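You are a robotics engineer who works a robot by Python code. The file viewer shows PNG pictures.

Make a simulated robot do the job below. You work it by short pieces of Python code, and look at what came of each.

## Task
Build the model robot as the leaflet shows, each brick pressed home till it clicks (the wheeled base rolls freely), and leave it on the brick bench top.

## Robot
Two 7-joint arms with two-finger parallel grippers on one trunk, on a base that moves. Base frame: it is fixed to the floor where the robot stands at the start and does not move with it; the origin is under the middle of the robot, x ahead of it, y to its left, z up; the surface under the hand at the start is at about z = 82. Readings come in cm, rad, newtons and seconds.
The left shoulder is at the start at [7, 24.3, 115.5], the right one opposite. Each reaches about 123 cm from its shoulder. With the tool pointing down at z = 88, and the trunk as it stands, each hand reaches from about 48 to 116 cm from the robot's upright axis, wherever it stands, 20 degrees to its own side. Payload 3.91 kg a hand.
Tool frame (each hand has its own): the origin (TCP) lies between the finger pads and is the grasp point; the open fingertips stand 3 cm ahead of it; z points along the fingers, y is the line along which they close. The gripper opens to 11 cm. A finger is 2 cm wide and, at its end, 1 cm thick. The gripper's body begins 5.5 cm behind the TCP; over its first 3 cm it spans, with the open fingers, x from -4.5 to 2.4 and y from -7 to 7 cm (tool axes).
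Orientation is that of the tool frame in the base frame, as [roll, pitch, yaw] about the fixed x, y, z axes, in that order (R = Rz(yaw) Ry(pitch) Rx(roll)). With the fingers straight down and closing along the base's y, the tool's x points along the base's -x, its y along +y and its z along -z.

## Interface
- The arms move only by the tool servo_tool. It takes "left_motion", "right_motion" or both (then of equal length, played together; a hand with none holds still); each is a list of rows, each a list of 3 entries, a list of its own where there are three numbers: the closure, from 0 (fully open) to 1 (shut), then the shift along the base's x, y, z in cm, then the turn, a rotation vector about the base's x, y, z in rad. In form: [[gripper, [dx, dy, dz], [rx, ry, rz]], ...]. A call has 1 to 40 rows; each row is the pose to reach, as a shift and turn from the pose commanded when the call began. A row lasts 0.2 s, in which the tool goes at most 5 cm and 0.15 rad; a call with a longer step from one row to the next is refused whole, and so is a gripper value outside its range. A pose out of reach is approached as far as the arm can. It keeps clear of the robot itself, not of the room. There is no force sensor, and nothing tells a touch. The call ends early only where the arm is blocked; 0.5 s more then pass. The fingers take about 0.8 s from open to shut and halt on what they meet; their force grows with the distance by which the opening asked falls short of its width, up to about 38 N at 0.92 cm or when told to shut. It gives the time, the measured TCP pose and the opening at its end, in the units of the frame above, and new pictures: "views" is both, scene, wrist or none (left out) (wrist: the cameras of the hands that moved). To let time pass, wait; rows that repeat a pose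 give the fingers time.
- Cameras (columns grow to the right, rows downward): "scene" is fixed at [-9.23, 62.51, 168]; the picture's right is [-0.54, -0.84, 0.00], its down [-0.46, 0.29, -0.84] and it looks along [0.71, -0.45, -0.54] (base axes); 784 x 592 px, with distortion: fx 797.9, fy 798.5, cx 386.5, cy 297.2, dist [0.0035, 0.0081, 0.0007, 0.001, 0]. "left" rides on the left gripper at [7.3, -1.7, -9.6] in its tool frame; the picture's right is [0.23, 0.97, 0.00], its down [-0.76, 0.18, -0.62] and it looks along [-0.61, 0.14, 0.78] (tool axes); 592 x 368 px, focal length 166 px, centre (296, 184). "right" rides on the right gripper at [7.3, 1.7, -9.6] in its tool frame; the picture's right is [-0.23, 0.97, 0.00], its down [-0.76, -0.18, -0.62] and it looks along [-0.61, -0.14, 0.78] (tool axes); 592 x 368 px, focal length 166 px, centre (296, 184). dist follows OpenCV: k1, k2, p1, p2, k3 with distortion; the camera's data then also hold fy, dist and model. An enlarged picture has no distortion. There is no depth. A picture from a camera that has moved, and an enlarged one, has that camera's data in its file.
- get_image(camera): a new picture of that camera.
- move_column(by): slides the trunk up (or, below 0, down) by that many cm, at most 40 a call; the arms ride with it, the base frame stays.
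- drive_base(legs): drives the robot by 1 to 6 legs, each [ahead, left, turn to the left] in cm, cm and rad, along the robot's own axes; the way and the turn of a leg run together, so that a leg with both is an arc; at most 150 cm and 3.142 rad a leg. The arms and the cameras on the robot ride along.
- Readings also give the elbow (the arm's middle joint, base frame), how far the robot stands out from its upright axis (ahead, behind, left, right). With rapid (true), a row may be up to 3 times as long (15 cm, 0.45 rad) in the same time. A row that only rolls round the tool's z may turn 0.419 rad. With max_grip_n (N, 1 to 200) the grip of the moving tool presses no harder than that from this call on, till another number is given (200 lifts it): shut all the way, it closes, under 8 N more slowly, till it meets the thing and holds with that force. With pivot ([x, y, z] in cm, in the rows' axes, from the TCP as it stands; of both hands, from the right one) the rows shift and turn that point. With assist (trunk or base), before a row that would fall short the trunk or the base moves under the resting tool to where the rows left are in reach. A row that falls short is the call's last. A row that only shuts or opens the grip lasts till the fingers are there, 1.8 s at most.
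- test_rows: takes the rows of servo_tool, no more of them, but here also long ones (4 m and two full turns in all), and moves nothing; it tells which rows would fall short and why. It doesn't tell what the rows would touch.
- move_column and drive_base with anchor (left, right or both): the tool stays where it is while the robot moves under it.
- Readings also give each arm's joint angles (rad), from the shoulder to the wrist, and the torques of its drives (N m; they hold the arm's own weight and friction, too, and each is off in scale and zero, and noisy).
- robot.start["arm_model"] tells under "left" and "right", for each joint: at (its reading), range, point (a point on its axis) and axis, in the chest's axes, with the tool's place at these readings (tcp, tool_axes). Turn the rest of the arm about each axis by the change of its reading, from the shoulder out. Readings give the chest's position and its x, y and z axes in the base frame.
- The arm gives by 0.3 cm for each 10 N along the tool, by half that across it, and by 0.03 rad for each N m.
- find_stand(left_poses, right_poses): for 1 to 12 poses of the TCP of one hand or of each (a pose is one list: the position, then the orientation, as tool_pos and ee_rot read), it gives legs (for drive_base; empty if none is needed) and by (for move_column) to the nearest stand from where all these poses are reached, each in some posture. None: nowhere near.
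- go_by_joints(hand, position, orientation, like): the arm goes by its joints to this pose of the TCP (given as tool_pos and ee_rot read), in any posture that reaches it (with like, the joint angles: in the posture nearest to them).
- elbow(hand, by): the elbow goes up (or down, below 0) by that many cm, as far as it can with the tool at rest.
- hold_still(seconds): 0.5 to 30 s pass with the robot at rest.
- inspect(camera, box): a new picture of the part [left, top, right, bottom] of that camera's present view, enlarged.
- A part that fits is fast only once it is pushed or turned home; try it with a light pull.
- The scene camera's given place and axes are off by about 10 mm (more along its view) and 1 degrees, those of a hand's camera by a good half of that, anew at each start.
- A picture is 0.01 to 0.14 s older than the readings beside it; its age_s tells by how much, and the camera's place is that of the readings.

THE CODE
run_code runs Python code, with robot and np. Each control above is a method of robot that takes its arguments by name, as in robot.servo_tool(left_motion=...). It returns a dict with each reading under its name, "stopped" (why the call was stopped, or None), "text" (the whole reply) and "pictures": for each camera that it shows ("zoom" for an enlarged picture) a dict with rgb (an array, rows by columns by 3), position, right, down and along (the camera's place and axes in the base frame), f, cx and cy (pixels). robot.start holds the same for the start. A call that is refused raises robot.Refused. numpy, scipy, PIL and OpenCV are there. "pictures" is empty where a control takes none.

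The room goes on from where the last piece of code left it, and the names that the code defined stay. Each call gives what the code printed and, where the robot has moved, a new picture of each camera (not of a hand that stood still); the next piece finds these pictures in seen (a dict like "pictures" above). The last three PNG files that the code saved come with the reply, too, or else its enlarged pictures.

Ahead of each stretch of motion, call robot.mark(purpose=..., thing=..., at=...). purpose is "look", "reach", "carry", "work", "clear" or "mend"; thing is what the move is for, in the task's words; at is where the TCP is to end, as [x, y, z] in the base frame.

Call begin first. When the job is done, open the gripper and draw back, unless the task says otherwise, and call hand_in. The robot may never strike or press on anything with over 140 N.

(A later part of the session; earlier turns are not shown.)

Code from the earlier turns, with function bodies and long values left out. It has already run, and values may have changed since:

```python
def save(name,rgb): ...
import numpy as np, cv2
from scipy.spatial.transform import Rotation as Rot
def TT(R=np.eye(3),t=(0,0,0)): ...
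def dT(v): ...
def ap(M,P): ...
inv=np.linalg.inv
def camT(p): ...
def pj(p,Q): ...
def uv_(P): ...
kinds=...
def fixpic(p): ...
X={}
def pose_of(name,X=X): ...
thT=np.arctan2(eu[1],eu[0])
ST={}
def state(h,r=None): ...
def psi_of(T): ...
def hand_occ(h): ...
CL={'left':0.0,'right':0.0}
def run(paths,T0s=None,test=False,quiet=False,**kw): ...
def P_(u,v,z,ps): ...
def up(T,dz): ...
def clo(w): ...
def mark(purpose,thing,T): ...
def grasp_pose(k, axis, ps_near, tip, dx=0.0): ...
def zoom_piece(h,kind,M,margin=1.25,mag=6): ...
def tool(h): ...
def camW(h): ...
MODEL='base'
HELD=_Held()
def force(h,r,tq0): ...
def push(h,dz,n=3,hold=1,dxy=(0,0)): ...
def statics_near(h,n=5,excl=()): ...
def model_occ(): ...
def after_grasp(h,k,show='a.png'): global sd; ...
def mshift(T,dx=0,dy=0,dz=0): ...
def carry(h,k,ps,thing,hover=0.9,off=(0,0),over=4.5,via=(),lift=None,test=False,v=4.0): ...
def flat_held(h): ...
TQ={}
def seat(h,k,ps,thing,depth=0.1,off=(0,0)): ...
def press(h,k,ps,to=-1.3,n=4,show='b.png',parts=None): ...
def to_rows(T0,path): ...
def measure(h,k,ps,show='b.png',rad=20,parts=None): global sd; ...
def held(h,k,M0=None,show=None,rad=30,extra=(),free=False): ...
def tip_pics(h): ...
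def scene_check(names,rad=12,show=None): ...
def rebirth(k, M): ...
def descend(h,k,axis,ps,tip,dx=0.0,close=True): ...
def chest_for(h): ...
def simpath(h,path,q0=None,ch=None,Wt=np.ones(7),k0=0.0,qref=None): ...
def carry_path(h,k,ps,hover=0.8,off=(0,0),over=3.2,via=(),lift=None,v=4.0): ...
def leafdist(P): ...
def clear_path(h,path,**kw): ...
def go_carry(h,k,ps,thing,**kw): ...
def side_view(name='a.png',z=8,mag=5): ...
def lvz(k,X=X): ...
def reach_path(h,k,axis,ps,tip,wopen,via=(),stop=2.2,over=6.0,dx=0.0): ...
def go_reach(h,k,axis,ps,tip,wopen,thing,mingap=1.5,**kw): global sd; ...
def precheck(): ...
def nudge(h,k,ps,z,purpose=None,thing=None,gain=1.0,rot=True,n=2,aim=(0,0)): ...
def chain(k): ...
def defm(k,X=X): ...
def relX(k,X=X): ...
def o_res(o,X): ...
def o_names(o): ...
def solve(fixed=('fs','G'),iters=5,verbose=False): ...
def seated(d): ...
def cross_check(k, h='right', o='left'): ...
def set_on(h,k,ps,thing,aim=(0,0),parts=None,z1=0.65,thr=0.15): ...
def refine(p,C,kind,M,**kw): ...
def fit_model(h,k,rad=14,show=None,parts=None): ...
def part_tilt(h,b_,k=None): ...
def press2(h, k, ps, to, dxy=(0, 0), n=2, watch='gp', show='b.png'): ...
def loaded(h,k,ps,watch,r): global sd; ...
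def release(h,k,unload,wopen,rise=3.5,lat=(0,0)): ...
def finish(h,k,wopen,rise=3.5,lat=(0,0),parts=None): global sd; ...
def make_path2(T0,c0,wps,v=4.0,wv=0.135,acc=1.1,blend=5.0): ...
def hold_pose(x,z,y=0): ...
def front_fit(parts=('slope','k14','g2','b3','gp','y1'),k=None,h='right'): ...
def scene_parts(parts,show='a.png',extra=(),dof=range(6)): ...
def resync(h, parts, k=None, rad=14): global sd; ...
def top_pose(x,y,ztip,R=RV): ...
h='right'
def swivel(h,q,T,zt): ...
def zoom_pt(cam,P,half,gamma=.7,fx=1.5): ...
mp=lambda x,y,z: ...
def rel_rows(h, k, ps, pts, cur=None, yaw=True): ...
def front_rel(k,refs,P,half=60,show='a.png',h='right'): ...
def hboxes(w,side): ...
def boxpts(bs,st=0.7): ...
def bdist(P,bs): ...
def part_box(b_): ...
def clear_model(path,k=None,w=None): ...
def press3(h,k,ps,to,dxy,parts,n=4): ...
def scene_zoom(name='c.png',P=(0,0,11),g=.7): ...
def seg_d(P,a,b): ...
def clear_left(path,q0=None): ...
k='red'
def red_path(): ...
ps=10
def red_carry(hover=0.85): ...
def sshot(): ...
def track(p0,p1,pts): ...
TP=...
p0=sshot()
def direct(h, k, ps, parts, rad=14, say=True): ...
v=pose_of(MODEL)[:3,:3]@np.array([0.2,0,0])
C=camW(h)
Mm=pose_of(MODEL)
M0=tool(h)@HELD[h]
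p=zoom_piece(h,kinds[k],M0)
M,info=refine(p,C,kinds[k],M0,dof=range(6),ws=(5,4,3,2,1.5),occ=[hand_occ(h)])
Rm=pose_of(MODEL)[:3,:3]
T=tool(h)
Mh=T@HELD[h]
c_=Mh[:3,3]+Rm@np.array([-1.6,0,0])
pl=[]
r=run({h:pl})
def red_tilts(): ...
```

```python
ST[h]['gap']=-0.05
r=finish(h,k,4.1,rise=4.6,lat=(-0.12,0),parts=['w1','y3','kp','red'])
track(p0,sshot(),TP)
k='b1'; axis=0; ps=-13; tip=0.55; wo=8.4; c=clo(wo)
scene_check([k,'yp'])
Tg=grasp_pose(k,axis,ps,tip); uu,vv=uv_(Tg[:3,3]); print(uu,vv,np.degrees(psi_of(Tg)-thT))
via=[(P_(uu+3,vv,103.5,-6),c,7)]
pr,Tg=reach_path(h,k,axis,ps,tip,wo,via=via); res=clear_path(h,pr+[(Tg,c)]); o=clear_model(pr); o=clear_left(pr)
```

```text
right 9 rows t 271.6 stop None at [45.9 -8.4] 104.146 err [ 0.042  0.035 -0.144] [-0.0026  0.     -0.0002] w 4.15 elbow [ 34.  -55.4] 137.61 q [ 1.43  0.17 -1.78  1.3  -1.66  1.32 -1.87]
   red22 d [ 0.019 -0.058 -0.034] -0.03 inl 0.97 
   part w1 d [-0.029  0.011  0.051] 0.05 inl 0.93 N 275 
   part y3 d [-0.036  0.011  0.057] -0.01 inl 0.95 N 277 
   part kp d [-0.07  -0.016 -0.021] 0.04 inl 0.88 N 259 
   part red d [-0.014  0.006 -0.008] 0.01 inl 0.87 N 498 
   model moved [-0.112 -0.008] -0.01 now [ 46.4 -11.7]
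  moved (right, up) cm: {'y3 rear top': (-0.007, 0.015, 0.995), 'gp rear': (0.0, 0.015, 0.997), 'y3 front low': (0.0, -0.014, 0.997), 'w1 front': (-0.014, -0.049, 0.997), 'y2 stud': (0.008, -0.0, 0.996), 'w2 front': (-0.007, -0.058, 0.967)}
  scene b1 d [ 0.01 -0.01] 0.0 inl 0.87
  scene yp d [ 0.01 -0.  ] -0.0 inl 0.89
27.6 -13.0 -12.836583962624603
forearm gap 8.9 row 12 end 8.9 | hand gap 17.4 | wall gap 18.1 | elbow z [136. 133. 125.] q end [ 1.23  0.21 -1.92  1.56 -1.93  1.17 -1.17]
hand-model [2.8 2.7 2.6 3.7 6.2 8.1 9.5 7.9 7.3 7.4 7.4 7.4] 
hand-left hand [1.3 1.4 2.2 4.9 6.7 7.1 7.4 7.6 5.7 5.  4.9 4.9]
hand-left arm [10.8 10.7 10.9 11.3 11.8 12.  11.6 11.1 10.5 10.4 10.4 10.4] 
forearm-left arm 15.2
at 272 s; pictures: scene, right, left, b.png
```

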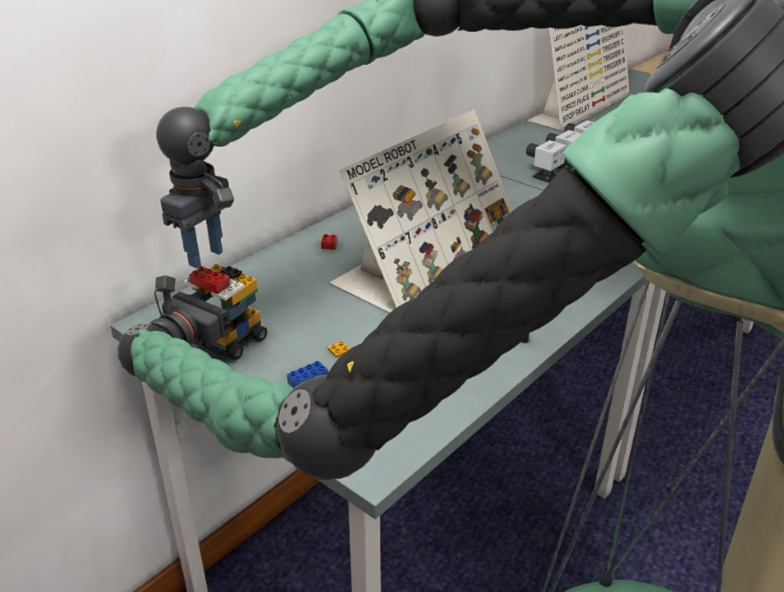

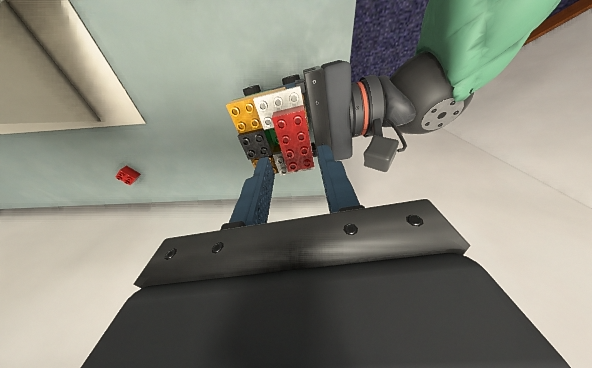

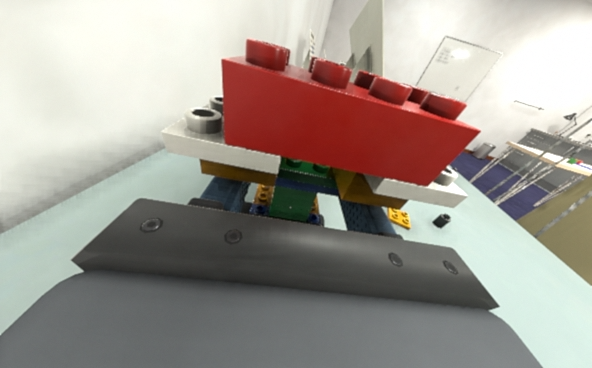

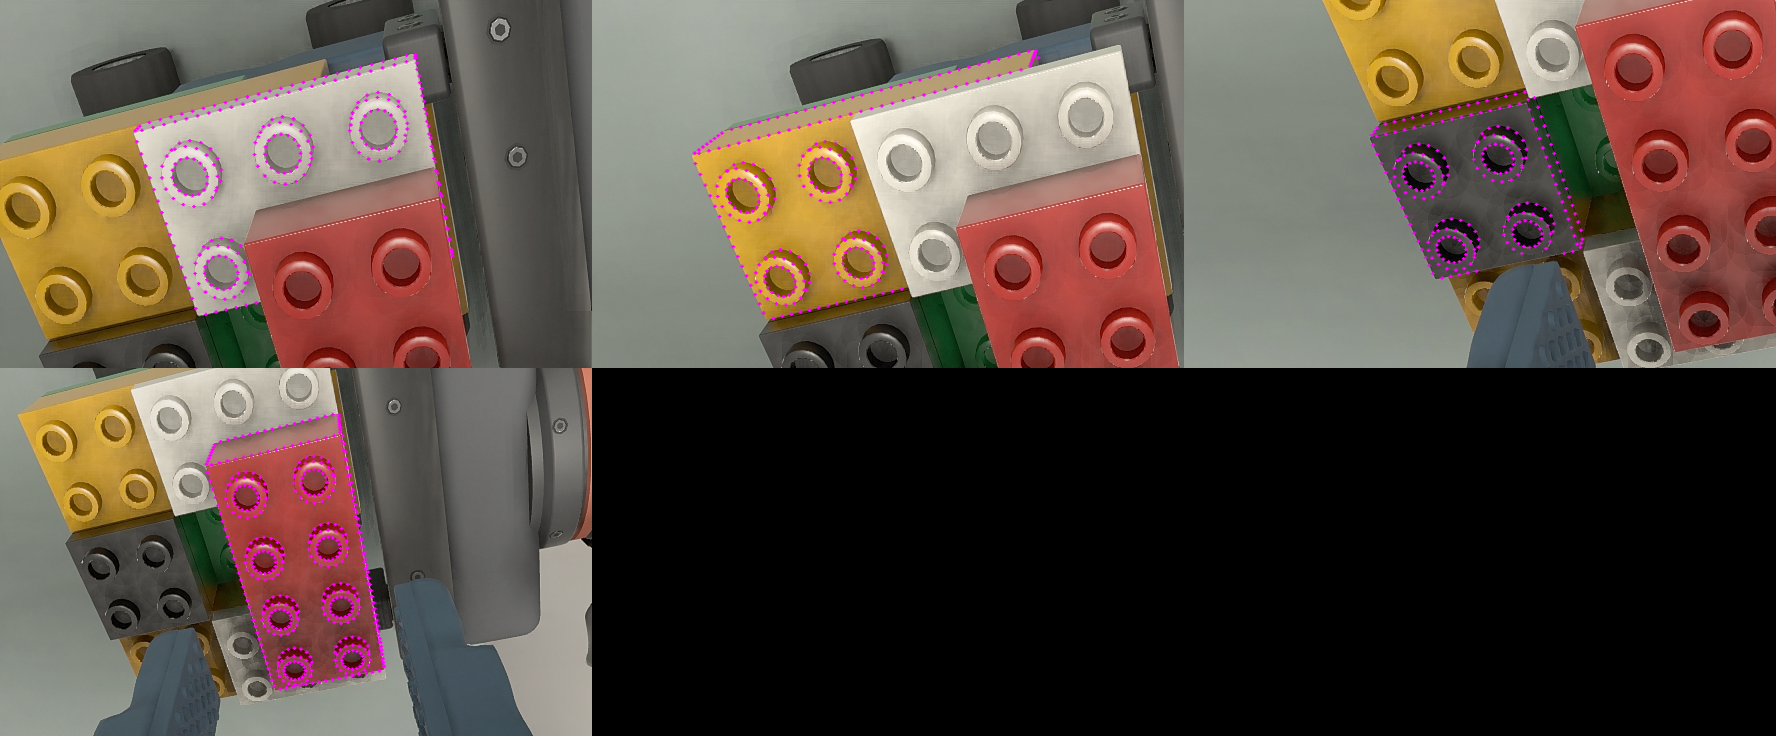

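```python
via=[(P_(39,-11,104.1,3),CL[h],4),(P_(uu+1.5,vv,101,-9),c,6)]
pr,Tg=reach_path(h,k,axis,ps,tip,wo,via=via); o=clear_model(pr); assert o.min()>1.3
ok=go_reach(h,k,axis,ps,tip,wo,'blue 2x4 brick (head)',via=via)
if ok:
    r=descend(h,k,axis,ps,tip); M=after_grasp(h,k)
    ps=-80
    via=[(P_(34,-13.5,103.5,-55),1,7)]
    pc,Tp=carry_path(h,k,ps,via=via,lift=12,over=5.0,hover=0.85); res=clear_path(h,pc); o=clear_model(pc,k,6.3); o=clear_left(pc)
```

```text
hand-model [2.8 2.8 2.8 3.7 5.7 8.  9.7 8.2 7.4 7.4 7.4 7.4] 
hand-left hand [1.4 1.7 2.8 5.3 6.2 6.9 7.7 7.8 5.8 5.  4.9 4.9]
forearm gap 9.6 row 11 end 9.6 | hand gap 17.6 | wall gap 18.1 | elbow z [136. 133. 127.] q end [ 1.25  0.22 -1.91  1.6  -1.92  1.19 -1.16]
12 rows: every row is in reach
right 12 rows t 274.8 stop None at [ 27.5 -12.9] 87.655 err [-0.169  0.078 -0.047] [-0.0012 -0.0008  0.0071] w 8.44 elbow [ 31.5 -58.7] 127.49 q [ 1.25  0.22 -1.92  1.59 -1.92  1.18 -1.17]
   b1 d [-0.01  -0.013 -0.061] 0.08 inl 0.88 
   c1 d [-0.009  0.021 -0.047] -0.0 inl 0.83 
piece seen at its place: True psi -12.5
right 5 rows t 277.0 stop None at [ 27.6 -13.1] 85.547 err [ 0.073 -0.086  0.046] [-0.0026 -0.0021 -0.0012] w 6.23 elbow [ 31.3 -58.7] 125.93 q [ 1.23  0.21 -1.92  1.56 -1.94  1.16 -1.17]
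   c1 d [ 0.054 -0.038  0.017] -0.0 inl 0.83 
  held b1 in tool [ 0.028 -0.009  3.571] yaw 89.88 free dz -0.001 tilt [-0.0032  0.0068] inl 0.87 med 0.38 | world z 0.0 tilt [0. 0.]
forearm gap 9.2 row 0 end 12.4 | hand gap 17.4 | wall gap 15.2 | elbow z [126. 133. 132.] q end [ 1.33  0.25 -1.7   1.34 -1.75  1.34 -0.34]
hand-model [7.4 7.4 7.4 7.3 8.2 8.3 7.1 5.9 4.8 3.7 2.6 3.1 3.6 2.5 1.6 1.2] 
hand-left hand [4.9 4.9 5.  6.4 7.5 6.7 6.3 6.3 6.3 6.9 6.6 7.3 8.2 6.3 4.9 4.4]
piece [9.7 9.3 9.2 8.9 8.  7.2 6.8 6.2 5.  4.  2.6 2.5 2.9 1.7 0.9 0.5]
hand-left arm [10.4 10.4 10.4 10.7 11.7 13.  13.4 13.8 14.3 15.1 16.1 16.5 16.8 16.  14.8 14.4] 
forearm-left arm 14.5
at 277 s; pictures: scene, right, b.png, a.png
```

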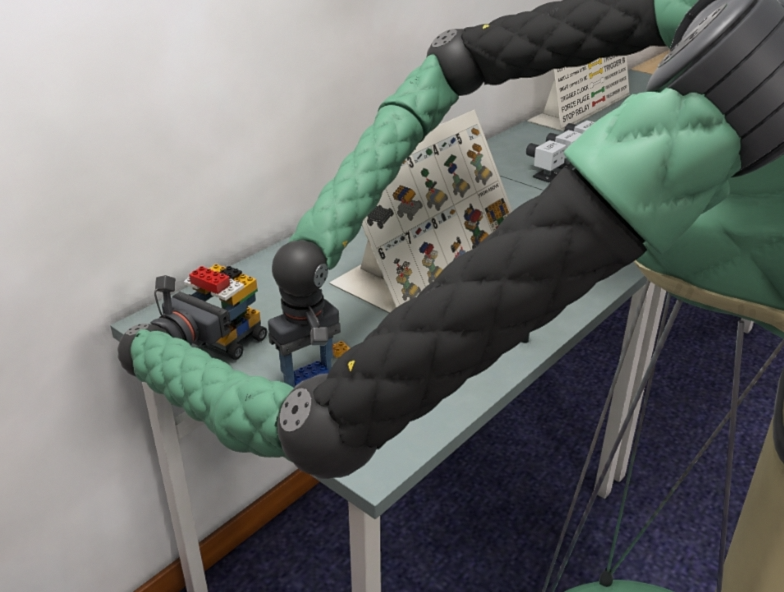

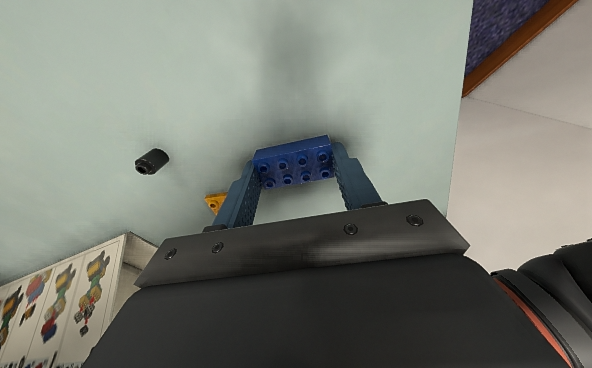

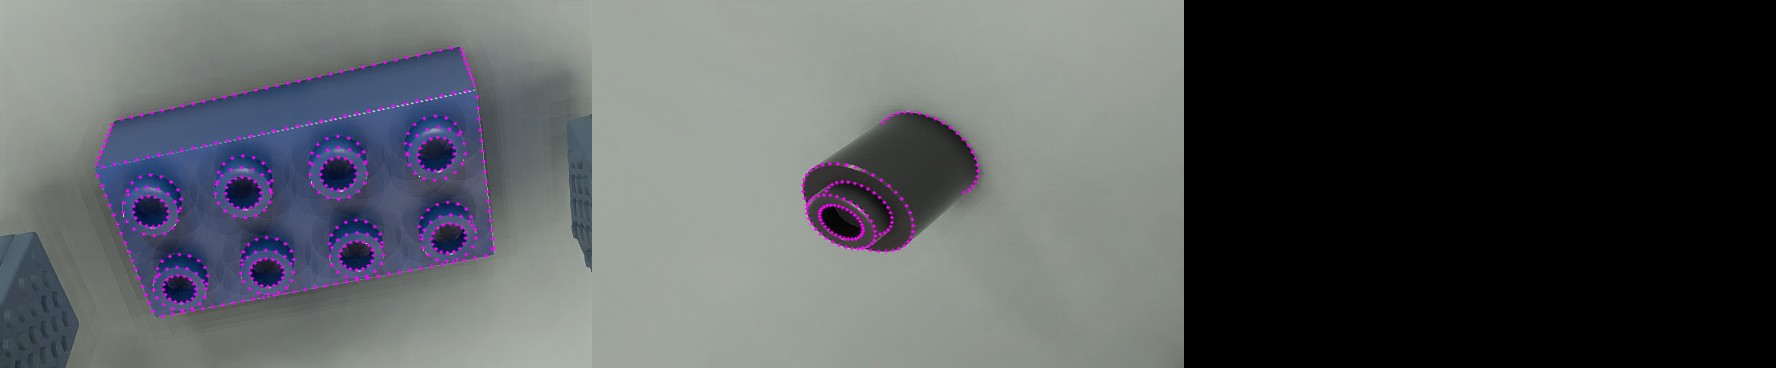

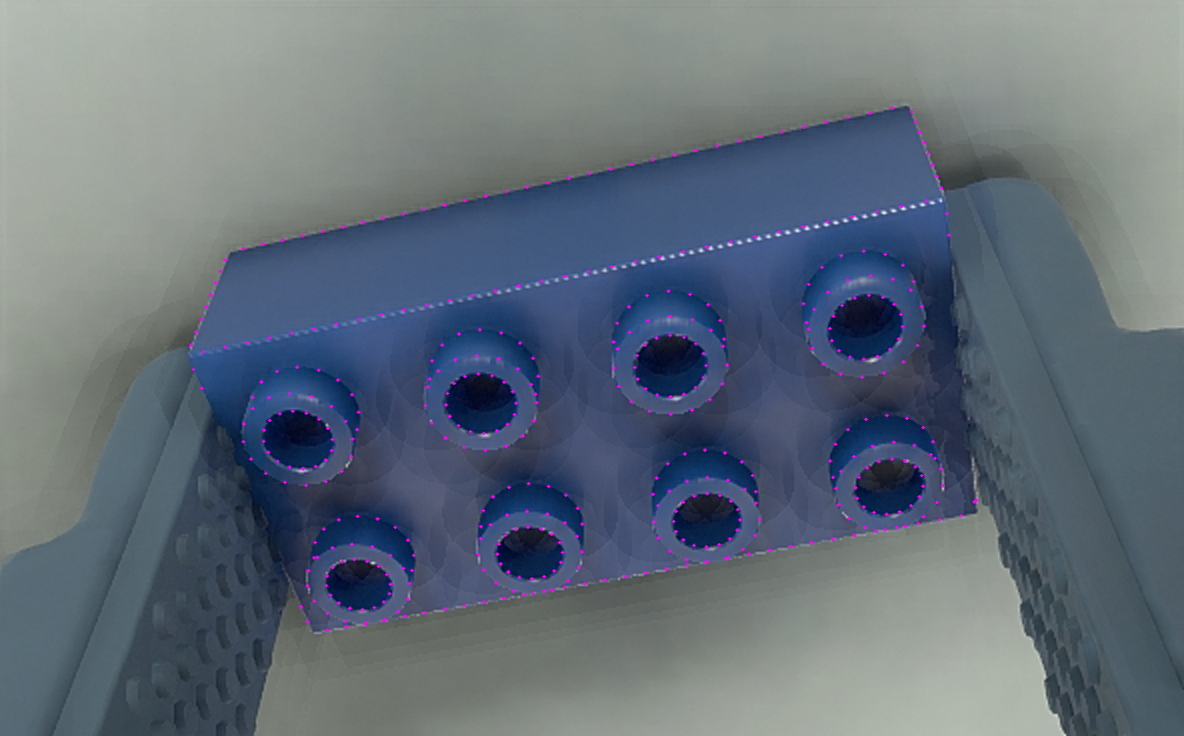

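```python
r=go_carry(h,k,ps,'blue 2x4 brick (head)',via=via,lift=12,over=5.0,hover=0.85)
PT=['red','w1','w2']
Tp,d,w=measure(h,k,ps,parts=PT); d,w=direct(h,k,ps,PT+['y1','y3'])
def shift_rows(h,k,d,w,z,n=4,gain=0.9,aim=(0,0),rot=True):
    T=tool(h); Rm=pose_of(MODEL)[:3,:3]; cz=ST[h].get('cmd_z'); dz=z-(d[2] if cz is None else cz); e=-gain*(d[:2]-np.array(aim)); c=(T@HELD[h])[:3,3]; pl=[]
    for i in range(n):
        f=(i+1)/n; fl=f if -0.3<dz<0.1 else min(1,f*2); f=f*f*(3-2*f) if n>2 else f
        if dz>0.1: fl,f=f,fl
        R=Rot.from_rotvec(-Rm[:,2]*w[2]*fl*rot).as_matrix(); pl.append((TT(R,c-R@c+Rm@np.array([e[0]*fl,e[1]*fl,dz*f]))@T,1.0))
    ST[h]['cmd_z']=z; return run({h:pl})
```

```text
forearm gap 9.2 row 0 end 12.4 | hand gap 17.4 | wall gap 15.2 | elbow z [126. 133. 132.] q end [ 1.33  0.25 -1.7   1.34 -1.75  1.34 -0.34]
16 rows: every row is in reach
right 16 rows t 280.7 stop None at [ 46.7 -13.4] 100.414 err [ 0.091 -0.058 -0.074] [ 0.0081 -0.0038 -0.0023] w 6.23 elbow [ 33.5 -60.8] 132.81 q [ 1.34  0.26 -1.71  1.36 -1.76  1.33 -0.32]
  held b1 in tool [ 0.025 -0.007  3.571] yaw 89.88 free dz 0.006 tilt [-0.0022  0.001 ] inl 0.95 med 0.18 | world z 14.892 tilt [-0.0038 -0.0081]
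   yp d [ 0.035 -0.136 -0.075] 0.08 inl 0.91 
   c1 d [-0.053 -0.262 -0.205] 0.0 inl 0.78 
   part red d [ 0.115 -0.025  0.01 ] -0.11 inl 0.77 N 475 
   part w1 d [ 0.114 -0.022  0.038] -0.37 inl 0.78 N 203 
   part w2 d [ 0.103 -0.013  0.023] -0.05 inl 0.84 N 245 
   model moved [0.087 0.   ] -0.11 now [ 46.4 -11.6]
  >> off target (model frame) xyz [-0.069 -0.105  0.819] rot [-0.0064 -0.0068 -0.0013]
  direct: ['red', 'w1', 'w2', 'y1', 'y3'] model shift [ 0.001 -0.001  0.003  0.   ] => off [-0.07  -0.104  0.816] rot [-0.0064 -0.0068 -0.0016]
at 281 s; pictures: scene, right, b.png
```

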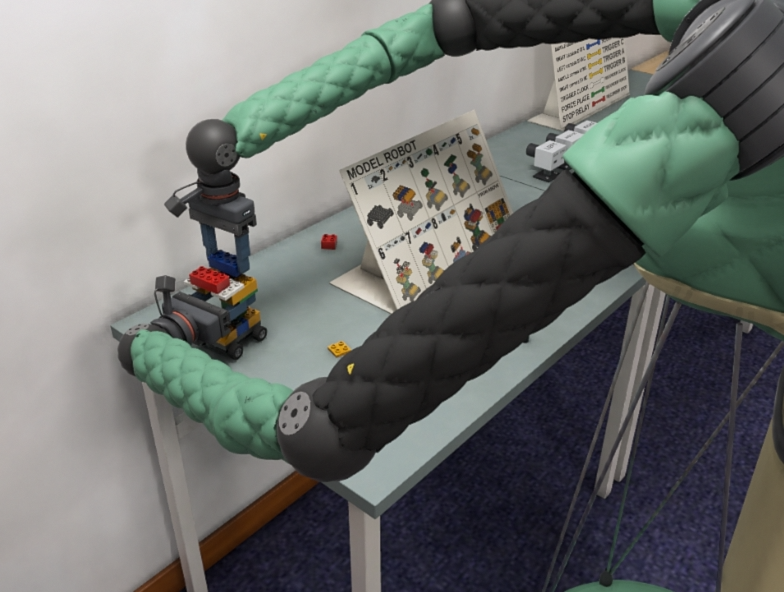

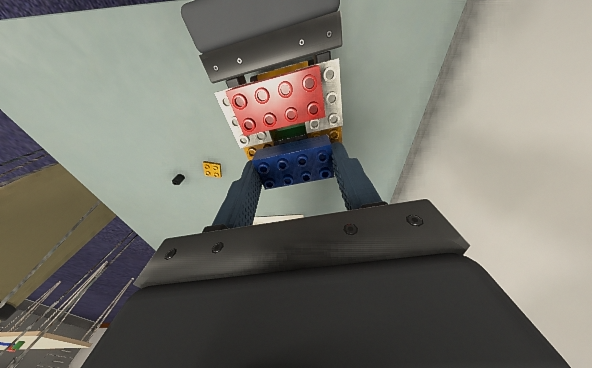

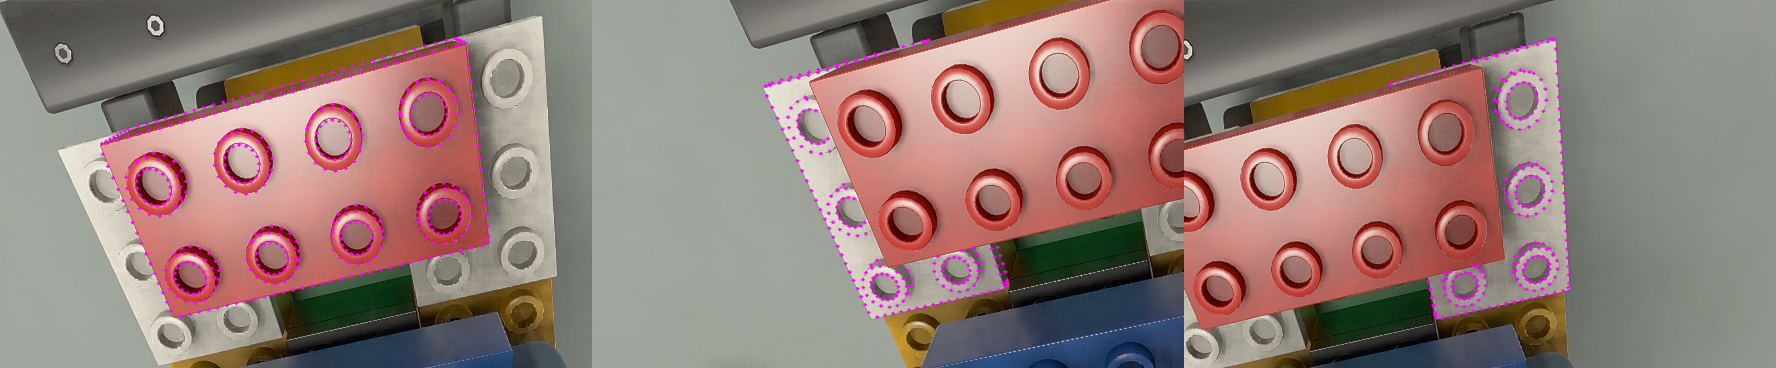

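```python
def shift_rows(h,k,d,w,z,n=4,gain=0.9,aim=(0,0),rot=(0,0,1)):
    T=tool(h); Rm=pose_of(MODEL)[:3,:3]; cz=ST[h].get('cmd_z'); dz=z-(d[2] if cz is None else cz); e=-gain*(d[:2]-np.array(aim)); c=(T@HELD[h])[:3,3]; pl=[]
    for i in range(n):
        f=(i+1)/n; fl=f if -0.3<dz<0.1 else min(1,f*2); f=f*f*(3-2*f) if n>2 else f
        if dz>0.1: fl,f=f,fl
        R=Rot.from_rotvec(-Rm@(np.array(w)*rot)*fl).as_matrix(); pl.append((TT(R,c-R@c+Rm@np.array([e[0]*fl,e[1]*fl,dz*f]))@T,1.0))
    ST[h]['cmd_z']=z; return run({h:pl})
mark('work','blue 2x4 brick (head)',Tp)
r=shift_rows(h,k,d,w,0.15,gain=0.85,aim=(-0.025,0),rot=(0.8,1,0.8))
M=held(h,k,rad=9,extra=model_occ()); d,w=direct(h,k,ps,PT+['y1','y3'],rad=24); print('force',force(h,r,TQ[h])); track(p0,sshot(),TP); scene_zoom(P=(0,0,13))
```

```text
right 4 rows t 281.6 stop None at [ 46.8 -13.3] 100.062 err [ 0.15  -0.074  0.27 ] [-0.0028  0.0027 -0.0001] w 6.23 elbow [ 33.3 -60.5] 132.45 q [ 1.34  0.26 -1.71  1.35 -1.75  1.33 -0.33]
  held b1 in tool [ 0.024 -0.008  3.571] yaw 89.89 free dz 0.004 tilt [-0.0024  0.0011] inl 0.95 med 0.18 | world z 14.54 tilt [0.0016 0.0023]
  direct: ['red', 'w1', 'w2', 'y3'] model shift [-0.105 -0.169  0.017  0.001] => off [-0.062  0.065  0.406] rot [ 0.0024  0.0014 -0.0015]
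force [-1.7 -1.8  7.5]
  moved (right, up) cm: {'y3 rear top': (-0.015, 0.007, 0.983), 'gp rear': (-0.007, 0.007, 0.996), 'y3 front low': (-0.007, -0.021, 0.997), 'w1 front': (-0.014, -0.056, 0.993), 'y2 stud': (-0.008, -0.008, 0.986), 'w2 front': (0.0, -0.065, 0.926)}
at 282 s; pictures: scene, right, left, c.png
```

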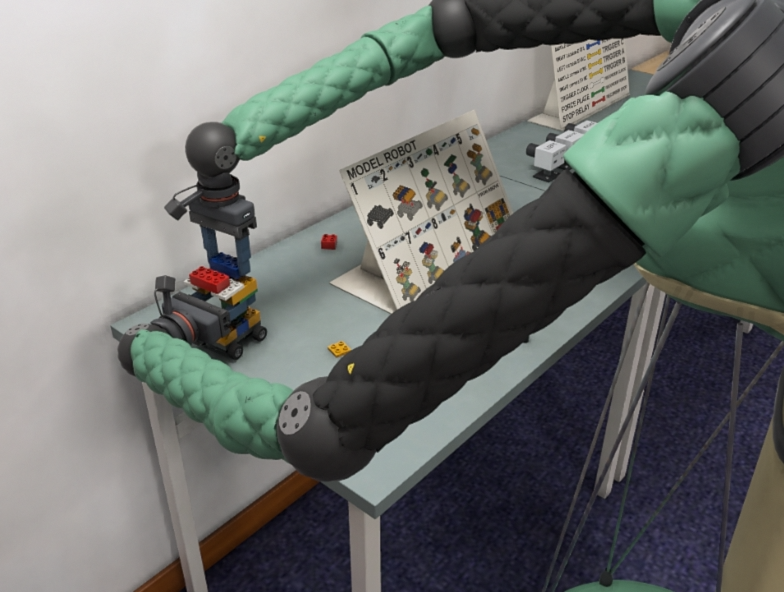

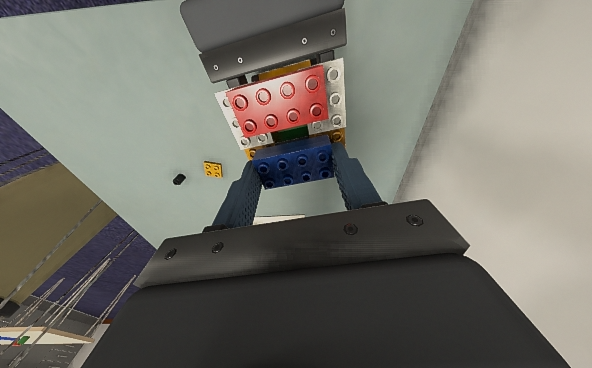

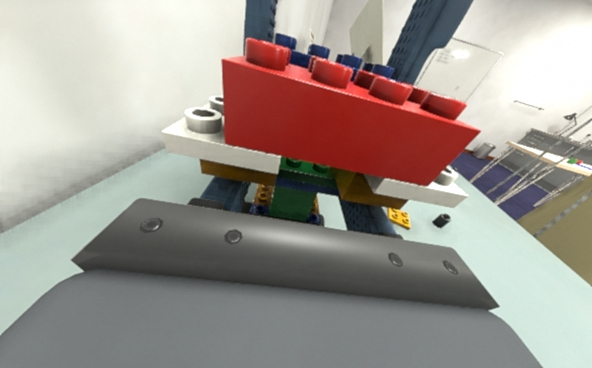

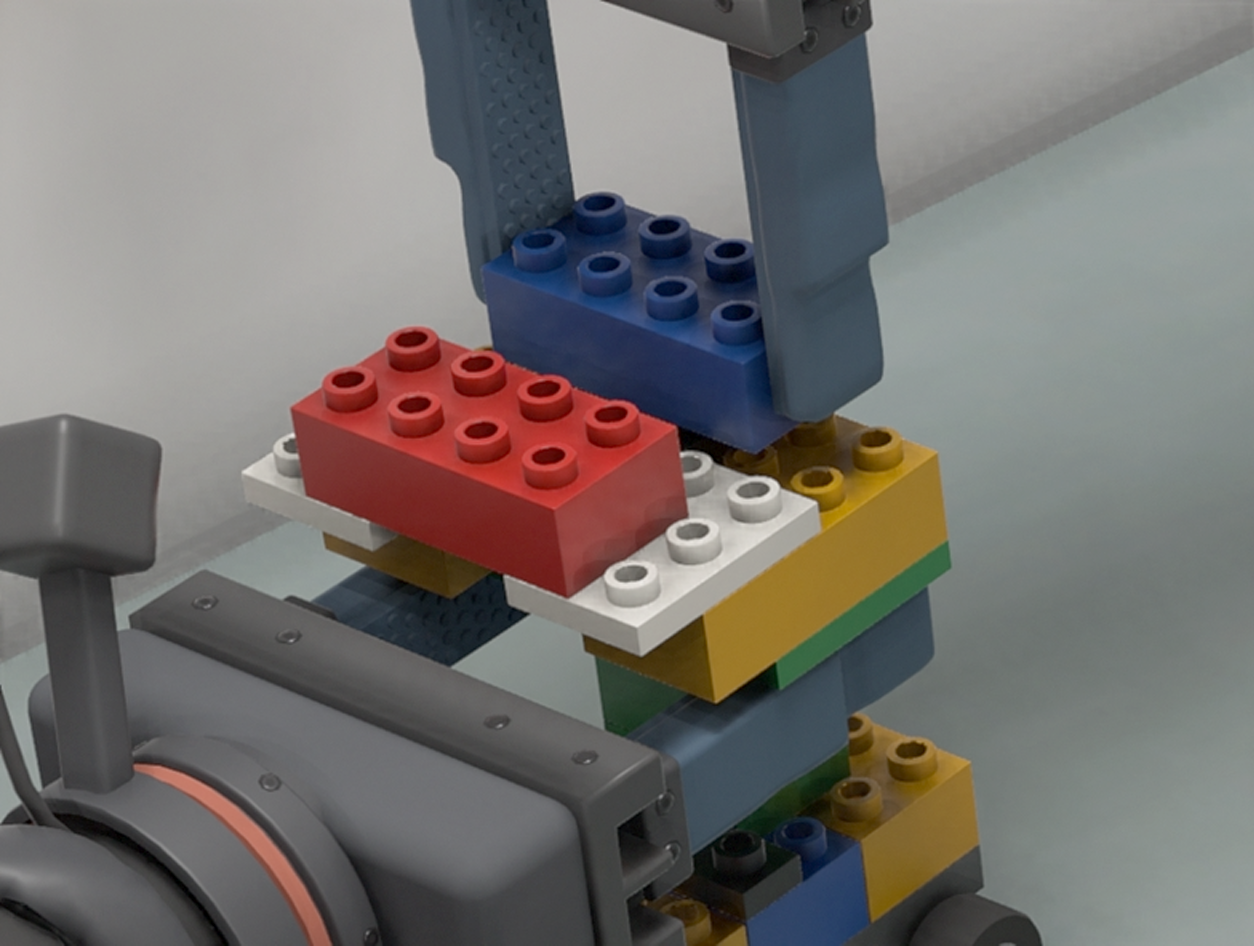

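```python
r=shift_rows(h,k,d,w,0.17,n=2,gain=1.1,aim=(-0.025,0),rot=(0,0,0))
M=held(h,k,rad=9,extra=model_occ()); d,w=direct(h,k,ps,PT+['y1','y3'],rad=24); print('force',force(h,r,TQ[h])); track(p0,sshot(),TP)
save('a.png',zoom_pt('right',mp(0,0,14.1),60,fx=2,gamma=.55))
```

```text
right 2 rows t 282.3 stop None at [ 46.6 -13.1] 100.019 err [-0.272  0.071 -0.064] [-0.0011  0.0013 -0.0004] w 6.23 elbow [ 33.5 -60.2] 132.18 q [ 1.34  0.26 -1.71  1.35 -1.75  1.33 -0.33]
  held b1 in tool [ 0.024 -0.008  3.571] yaw 89.88 free dz 0.005 tilt [-0.0019  0.0015] inl 0.96 med 0.2 | world z 14.496 tilt [0.0029 0.0034]
  direct: ['red', 'w1', 'w2'] model shift [0.051 0.048 0.052 0.001] => off [ 0.002 -0.004  0.327] rot [ 0.0041  0.0019 -0.0011]
force [0.4 0.5 2.1]
  moved (right, up) cm: {'y3 rear top': (-0.029, -0.0, 0.987), 'gp rear': (-0.022, -0.0, 0.995), 'y3 front low': (-0.021, -0.029, 0.997), 'w1 front': (-0.035, -0.063, 0.994), 'y2 stud': (-0.023, -0.015, 0.985), 'w2 front': (-0.014, -0.072, 0.923)}
at 282 s; pictures: scene, left, a.png
```

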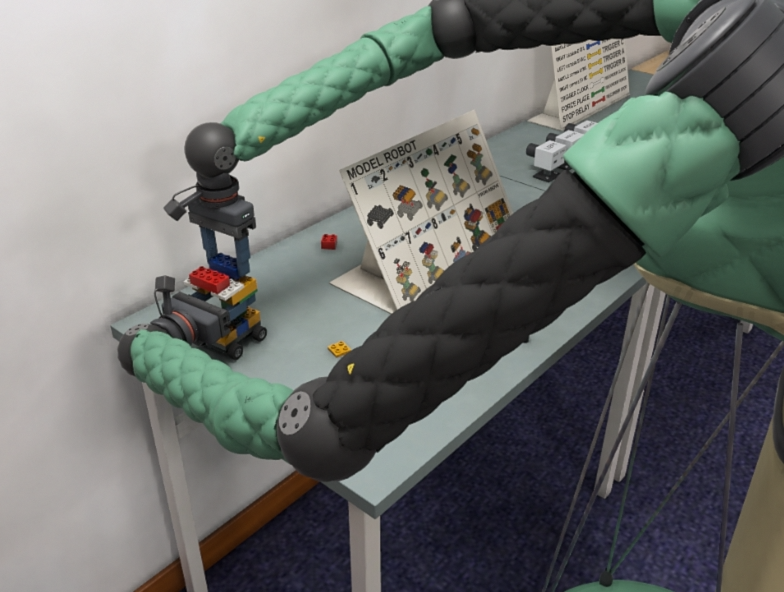

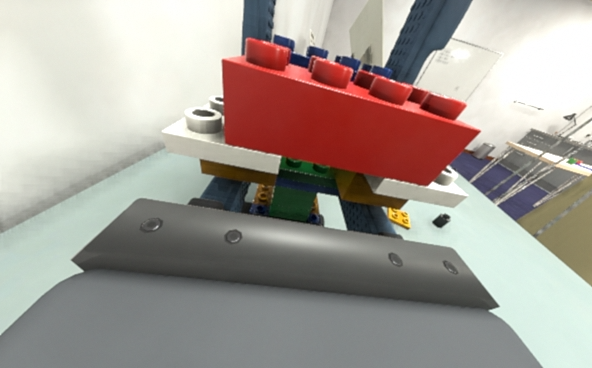

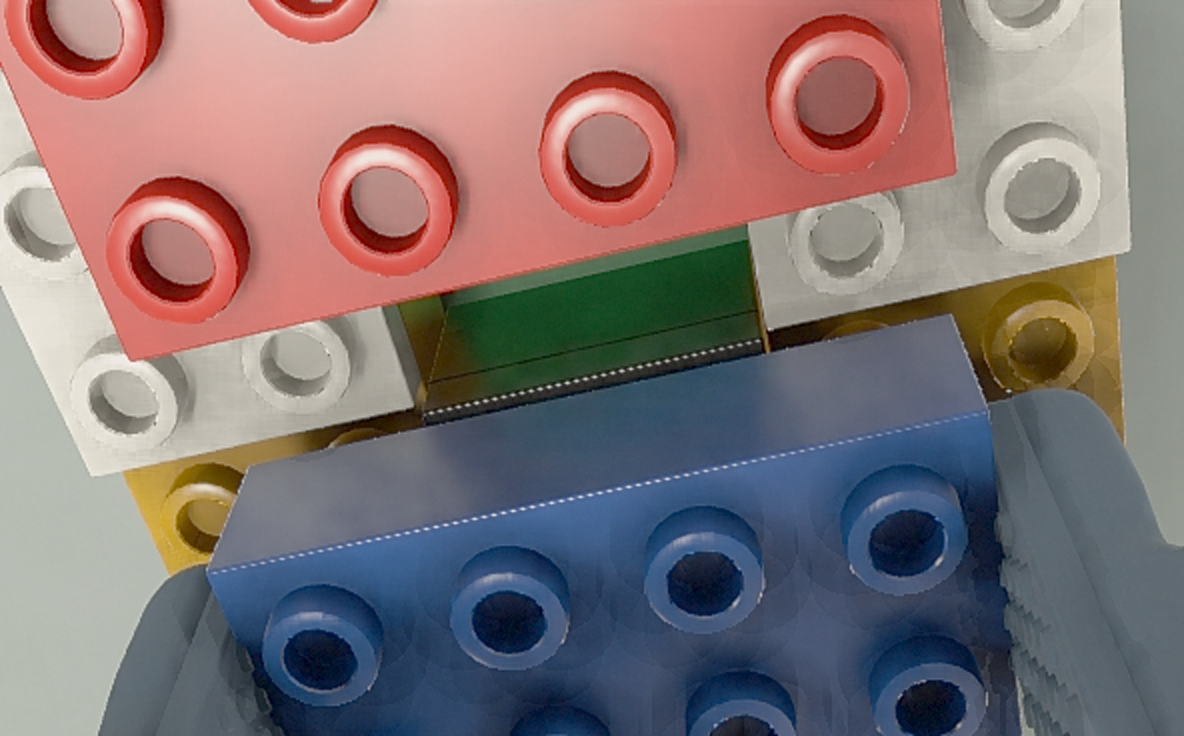

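```python
v=pose_of(MODEL)[:3,:3]@np.array([-0.08,0,0]); r=push(h,ST[h]['cmd_z']+1.2,n=5,hold=0,dxy=v[:2]); ST[h]['cmd_z']=-1.2
M=held(h,k,rad=9,extra=model_occ()); d,w=direct(h,k,ps,PT+['y1','y3'],rad=24); ST[h]['gap']=d[2]; print('force',force(h,r,TQ[h])); track(p0,sshot(),TP)
for b_ in ('red','w2'): part_tilt(h,b_,k)
save('a.png',zoom_pt('right',mp(0,0,14.1),60,fx=2,gamma=.55)); scene_zoom(P=(0,0,12))
```

```text
right 5 rows t 283.7 stop None at [ 46.7 -13.2] 99.599 err [0.068 0.044 0.95 ] [ 0.0043 -0.0012  0.0001] w 6.23 elbow [ 33.2 -60.2] 131.98 q [ 1.33  0.25 -1.71  1.34 -1.76  1.32 -0.34]
  held b1 in tool [ 0.024 -0.009  3.571] yaw 89.89 free dz 0.003 tilt [-0.0013  0.0022] inl 0.96 med 0.2 | world z 14.076 tilt [ 0.0017 -0.0009]
  direct: ['red', 'w1', 'w2'] model shift [-0.013 -0.041 -0.015  0.   ] => off [ 0.008 -0.005 -0.025] rot [ 0.0012 -0.0015 -0.0008]
force [-3.1 -2.6 24.5]
  moved (right, up) cm: {'y3 rear top': (-0.007, -0.007, 0.983), 'gp rear': (-0.007, -0.007, 0.996), 'y3 front low': (-0.007, -0.007, 0.997), 'w1 front': (-0.014, -0.028, 0.995), 'y2 stud': (-0.008, -0.008, 0.984), 'w2 front': (0.007, -0.036, 0.929)}
   tilt of red [ 0.0067 -0.0004] shift [-0.031 -0.035 -0.021] inl 0.8
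   tilt of w2 [ 0.0082 -0.0038] shift [-0.009 -0.04  -0.018] inl 0.92
at 284 s; pictures: scene, right, left, a.png, c.png
```

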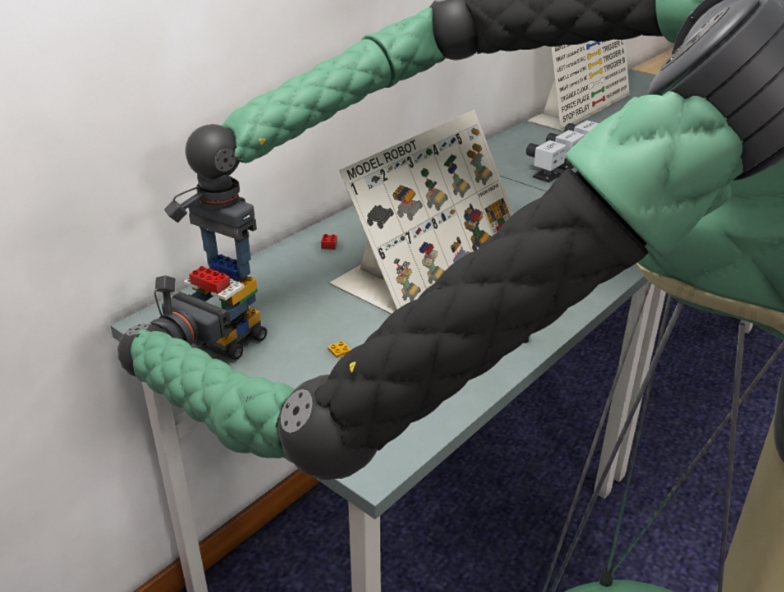

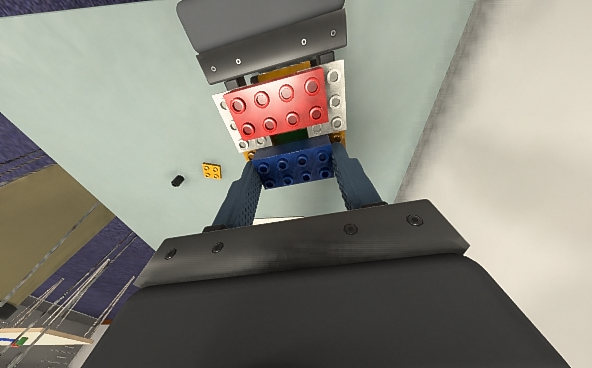

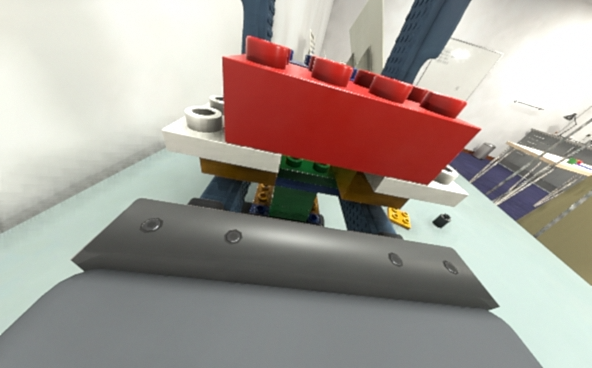

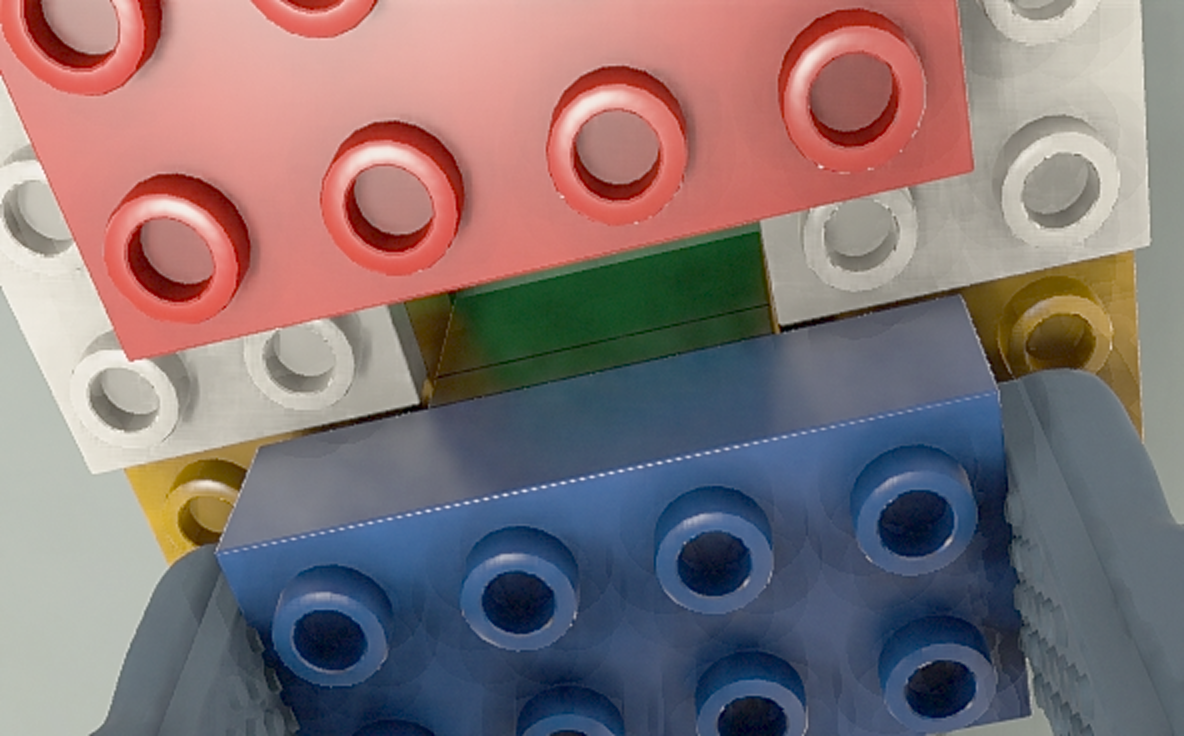

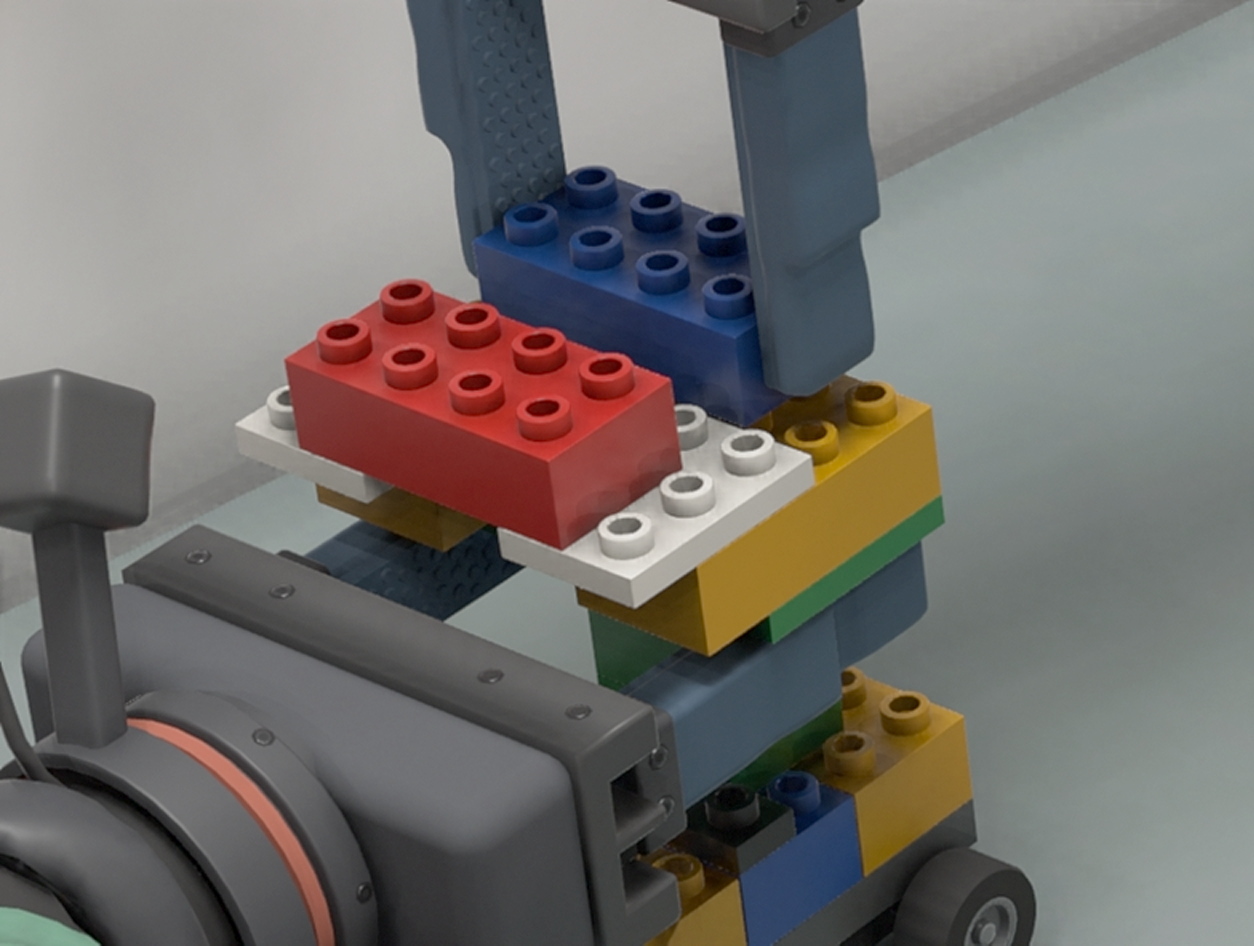

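```python
TP2=dict(TP); TP2.update({'w1 rear':(0.05,4.75,14.06),'w1 stud rear':(0.8,4,14.5),'w1 stud mid':(2.4,4,14.5),'w1 stud front':(4,4,14.5),'y3 stud':(-2.4,4,13.87)})
p2=sshot(); track(p0,p2,TP2)
C=camT(fixpic(p0))@dT(X['scene']); u=pj(fixpic(p0),ap(inv(C),mp(1.6,4.75,13.5)[None]))[0].astype(int)
crop=lambda p: cv2.resize(p['rgb'][u[1]-80:u[1]+80,u[0]-130:u[0]+130],None,fx=4,fy=4,interpolation=cv2.INTER_CUBIC)
save('a.png',np.vstack([crop(p0),crop(p2)]))
```

```text
moved (right, up) cm: {'y3 rear top': (-0.007, -0.007, 0.984), 'gp rear': (-0.007, -0.007, 0.996), 'y3 front low': (-0.007, -0.007, 0.997), 'w1 front': (-0.007, -0.028, 0.995), 'y2 stud': (-0.008, -0.008, 0.984), 'w2 front': (0.007, -0.036, 0.929), 'w1 rear': (0.0, -0.007, 0.955), 'w1 stud rear': (-0.014, -0.007, 0.848), 'w1 stud mid': (-0.007, -0.021, 0.853), 'w1 stud front': (-0.007, -0.028, 0.936), 'y3 stud': (0.015, -0.0, 0.76)}
at 284 s; pictures: a.png
```

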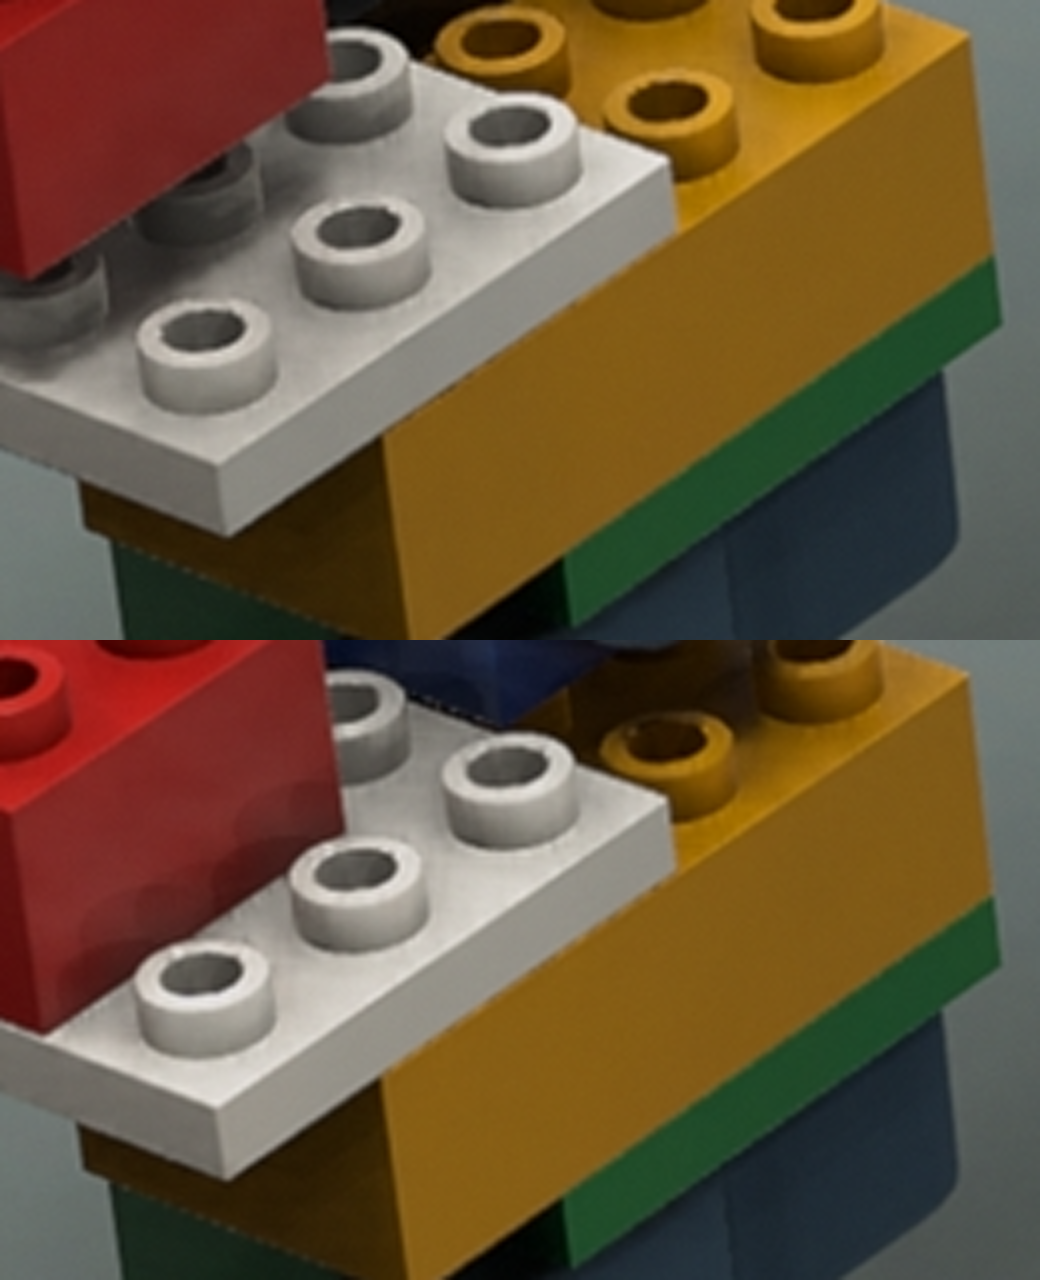

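```python
r=finish(h,k,7.4,rise=4.6,lat=(-0.08,0),parts=['red','w1','w2','b1'])
k='yp'; ps=-16; tip=0.13; wo=5.0; c=clo(wo)
axis=0 if abs(np.degrees(psi_of(grasp_pose(k,0,ps,tip))-thT)-ps)<45 else 1
scene_check([k])
Tg=grasp_pose(k,axis,ps,tip); uu,vv=uv_(Tg[:3,3]); print(uu,vv,axis,np.degrees(psi_of(Tg)-thT))
via=[(P_(34,-20,103.5,-42),c,7)]
pr,Tg=reach_path(h,k,axis,ps,tip,wo,via=via,stop=1.8); res=clear_path(h,pr+[(Tg,c)]); print(res[:,0].round(1)); o=clear_model(pr)
```

```text
right 9 rows t 286.1 stop None at [ 46.8 -13.1] 104.235 err [ 0.107  0.067 -1.138] [-0.0065  0.0004  0.0009] w 7.43 elbow [ 33.7 -60.9] 134.53 q [ 1.38  0.27 -1.69  1.38 -1.73  1.38 -0.32]
   yp d [ 0.067 -0.012 -0.014] 0.06 inl 0.92 
   c1 d [-0.019 -0.128 -0.148] 0.0 inl 0.74 
   part red d [-0.005  0.001  0.046] 0.07 inl 0.81 N 474 
   part w1 d [ 0.009 -0.007  0.072] 0.04 inl 0.77 N 233 
   part w2 d [ 0.014 -0.005  0.056] -0.03 inl 0.87 N 255 
   part b1 d [ 0.028 -0.028  0.031] 0.14 inl 0.93 N 478 
   model moved [-0.003  0.008] 0.06 now [ 46.4 -11.6]
  scene yp d [0.01 0.  ] -0.0 inl 0.94
29.5 -22.7 1 -15.711432773855728
forearm gap 7.0 row 14 end 7.0 | hand gap 7.6 | wall gap 15.4 | elbow z [134. 133. 126.] q end [ 1.23  0.38 -1.93  1.69 -1.97  1.15 -1.15]
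[15.2 15.1 14.9 14.8 14.7 14.5 14.1 13.2 11.9 10.3  9.2  8.4  7.8  7.6  7. ]
hand-model [2.8 2.8 2.7 2.6 2.5 3.5 5.2 6.4 7.  6.5 6.3 6.6 6.7 6.7] 
hand-left hand [8.1 8.1 8.1 8.  7.8 7.7 7.8 8.1 8.8 9.  7.8 7.2 7.1 7.1]
at 286 s; pictures: scene, right, left, b.png
```

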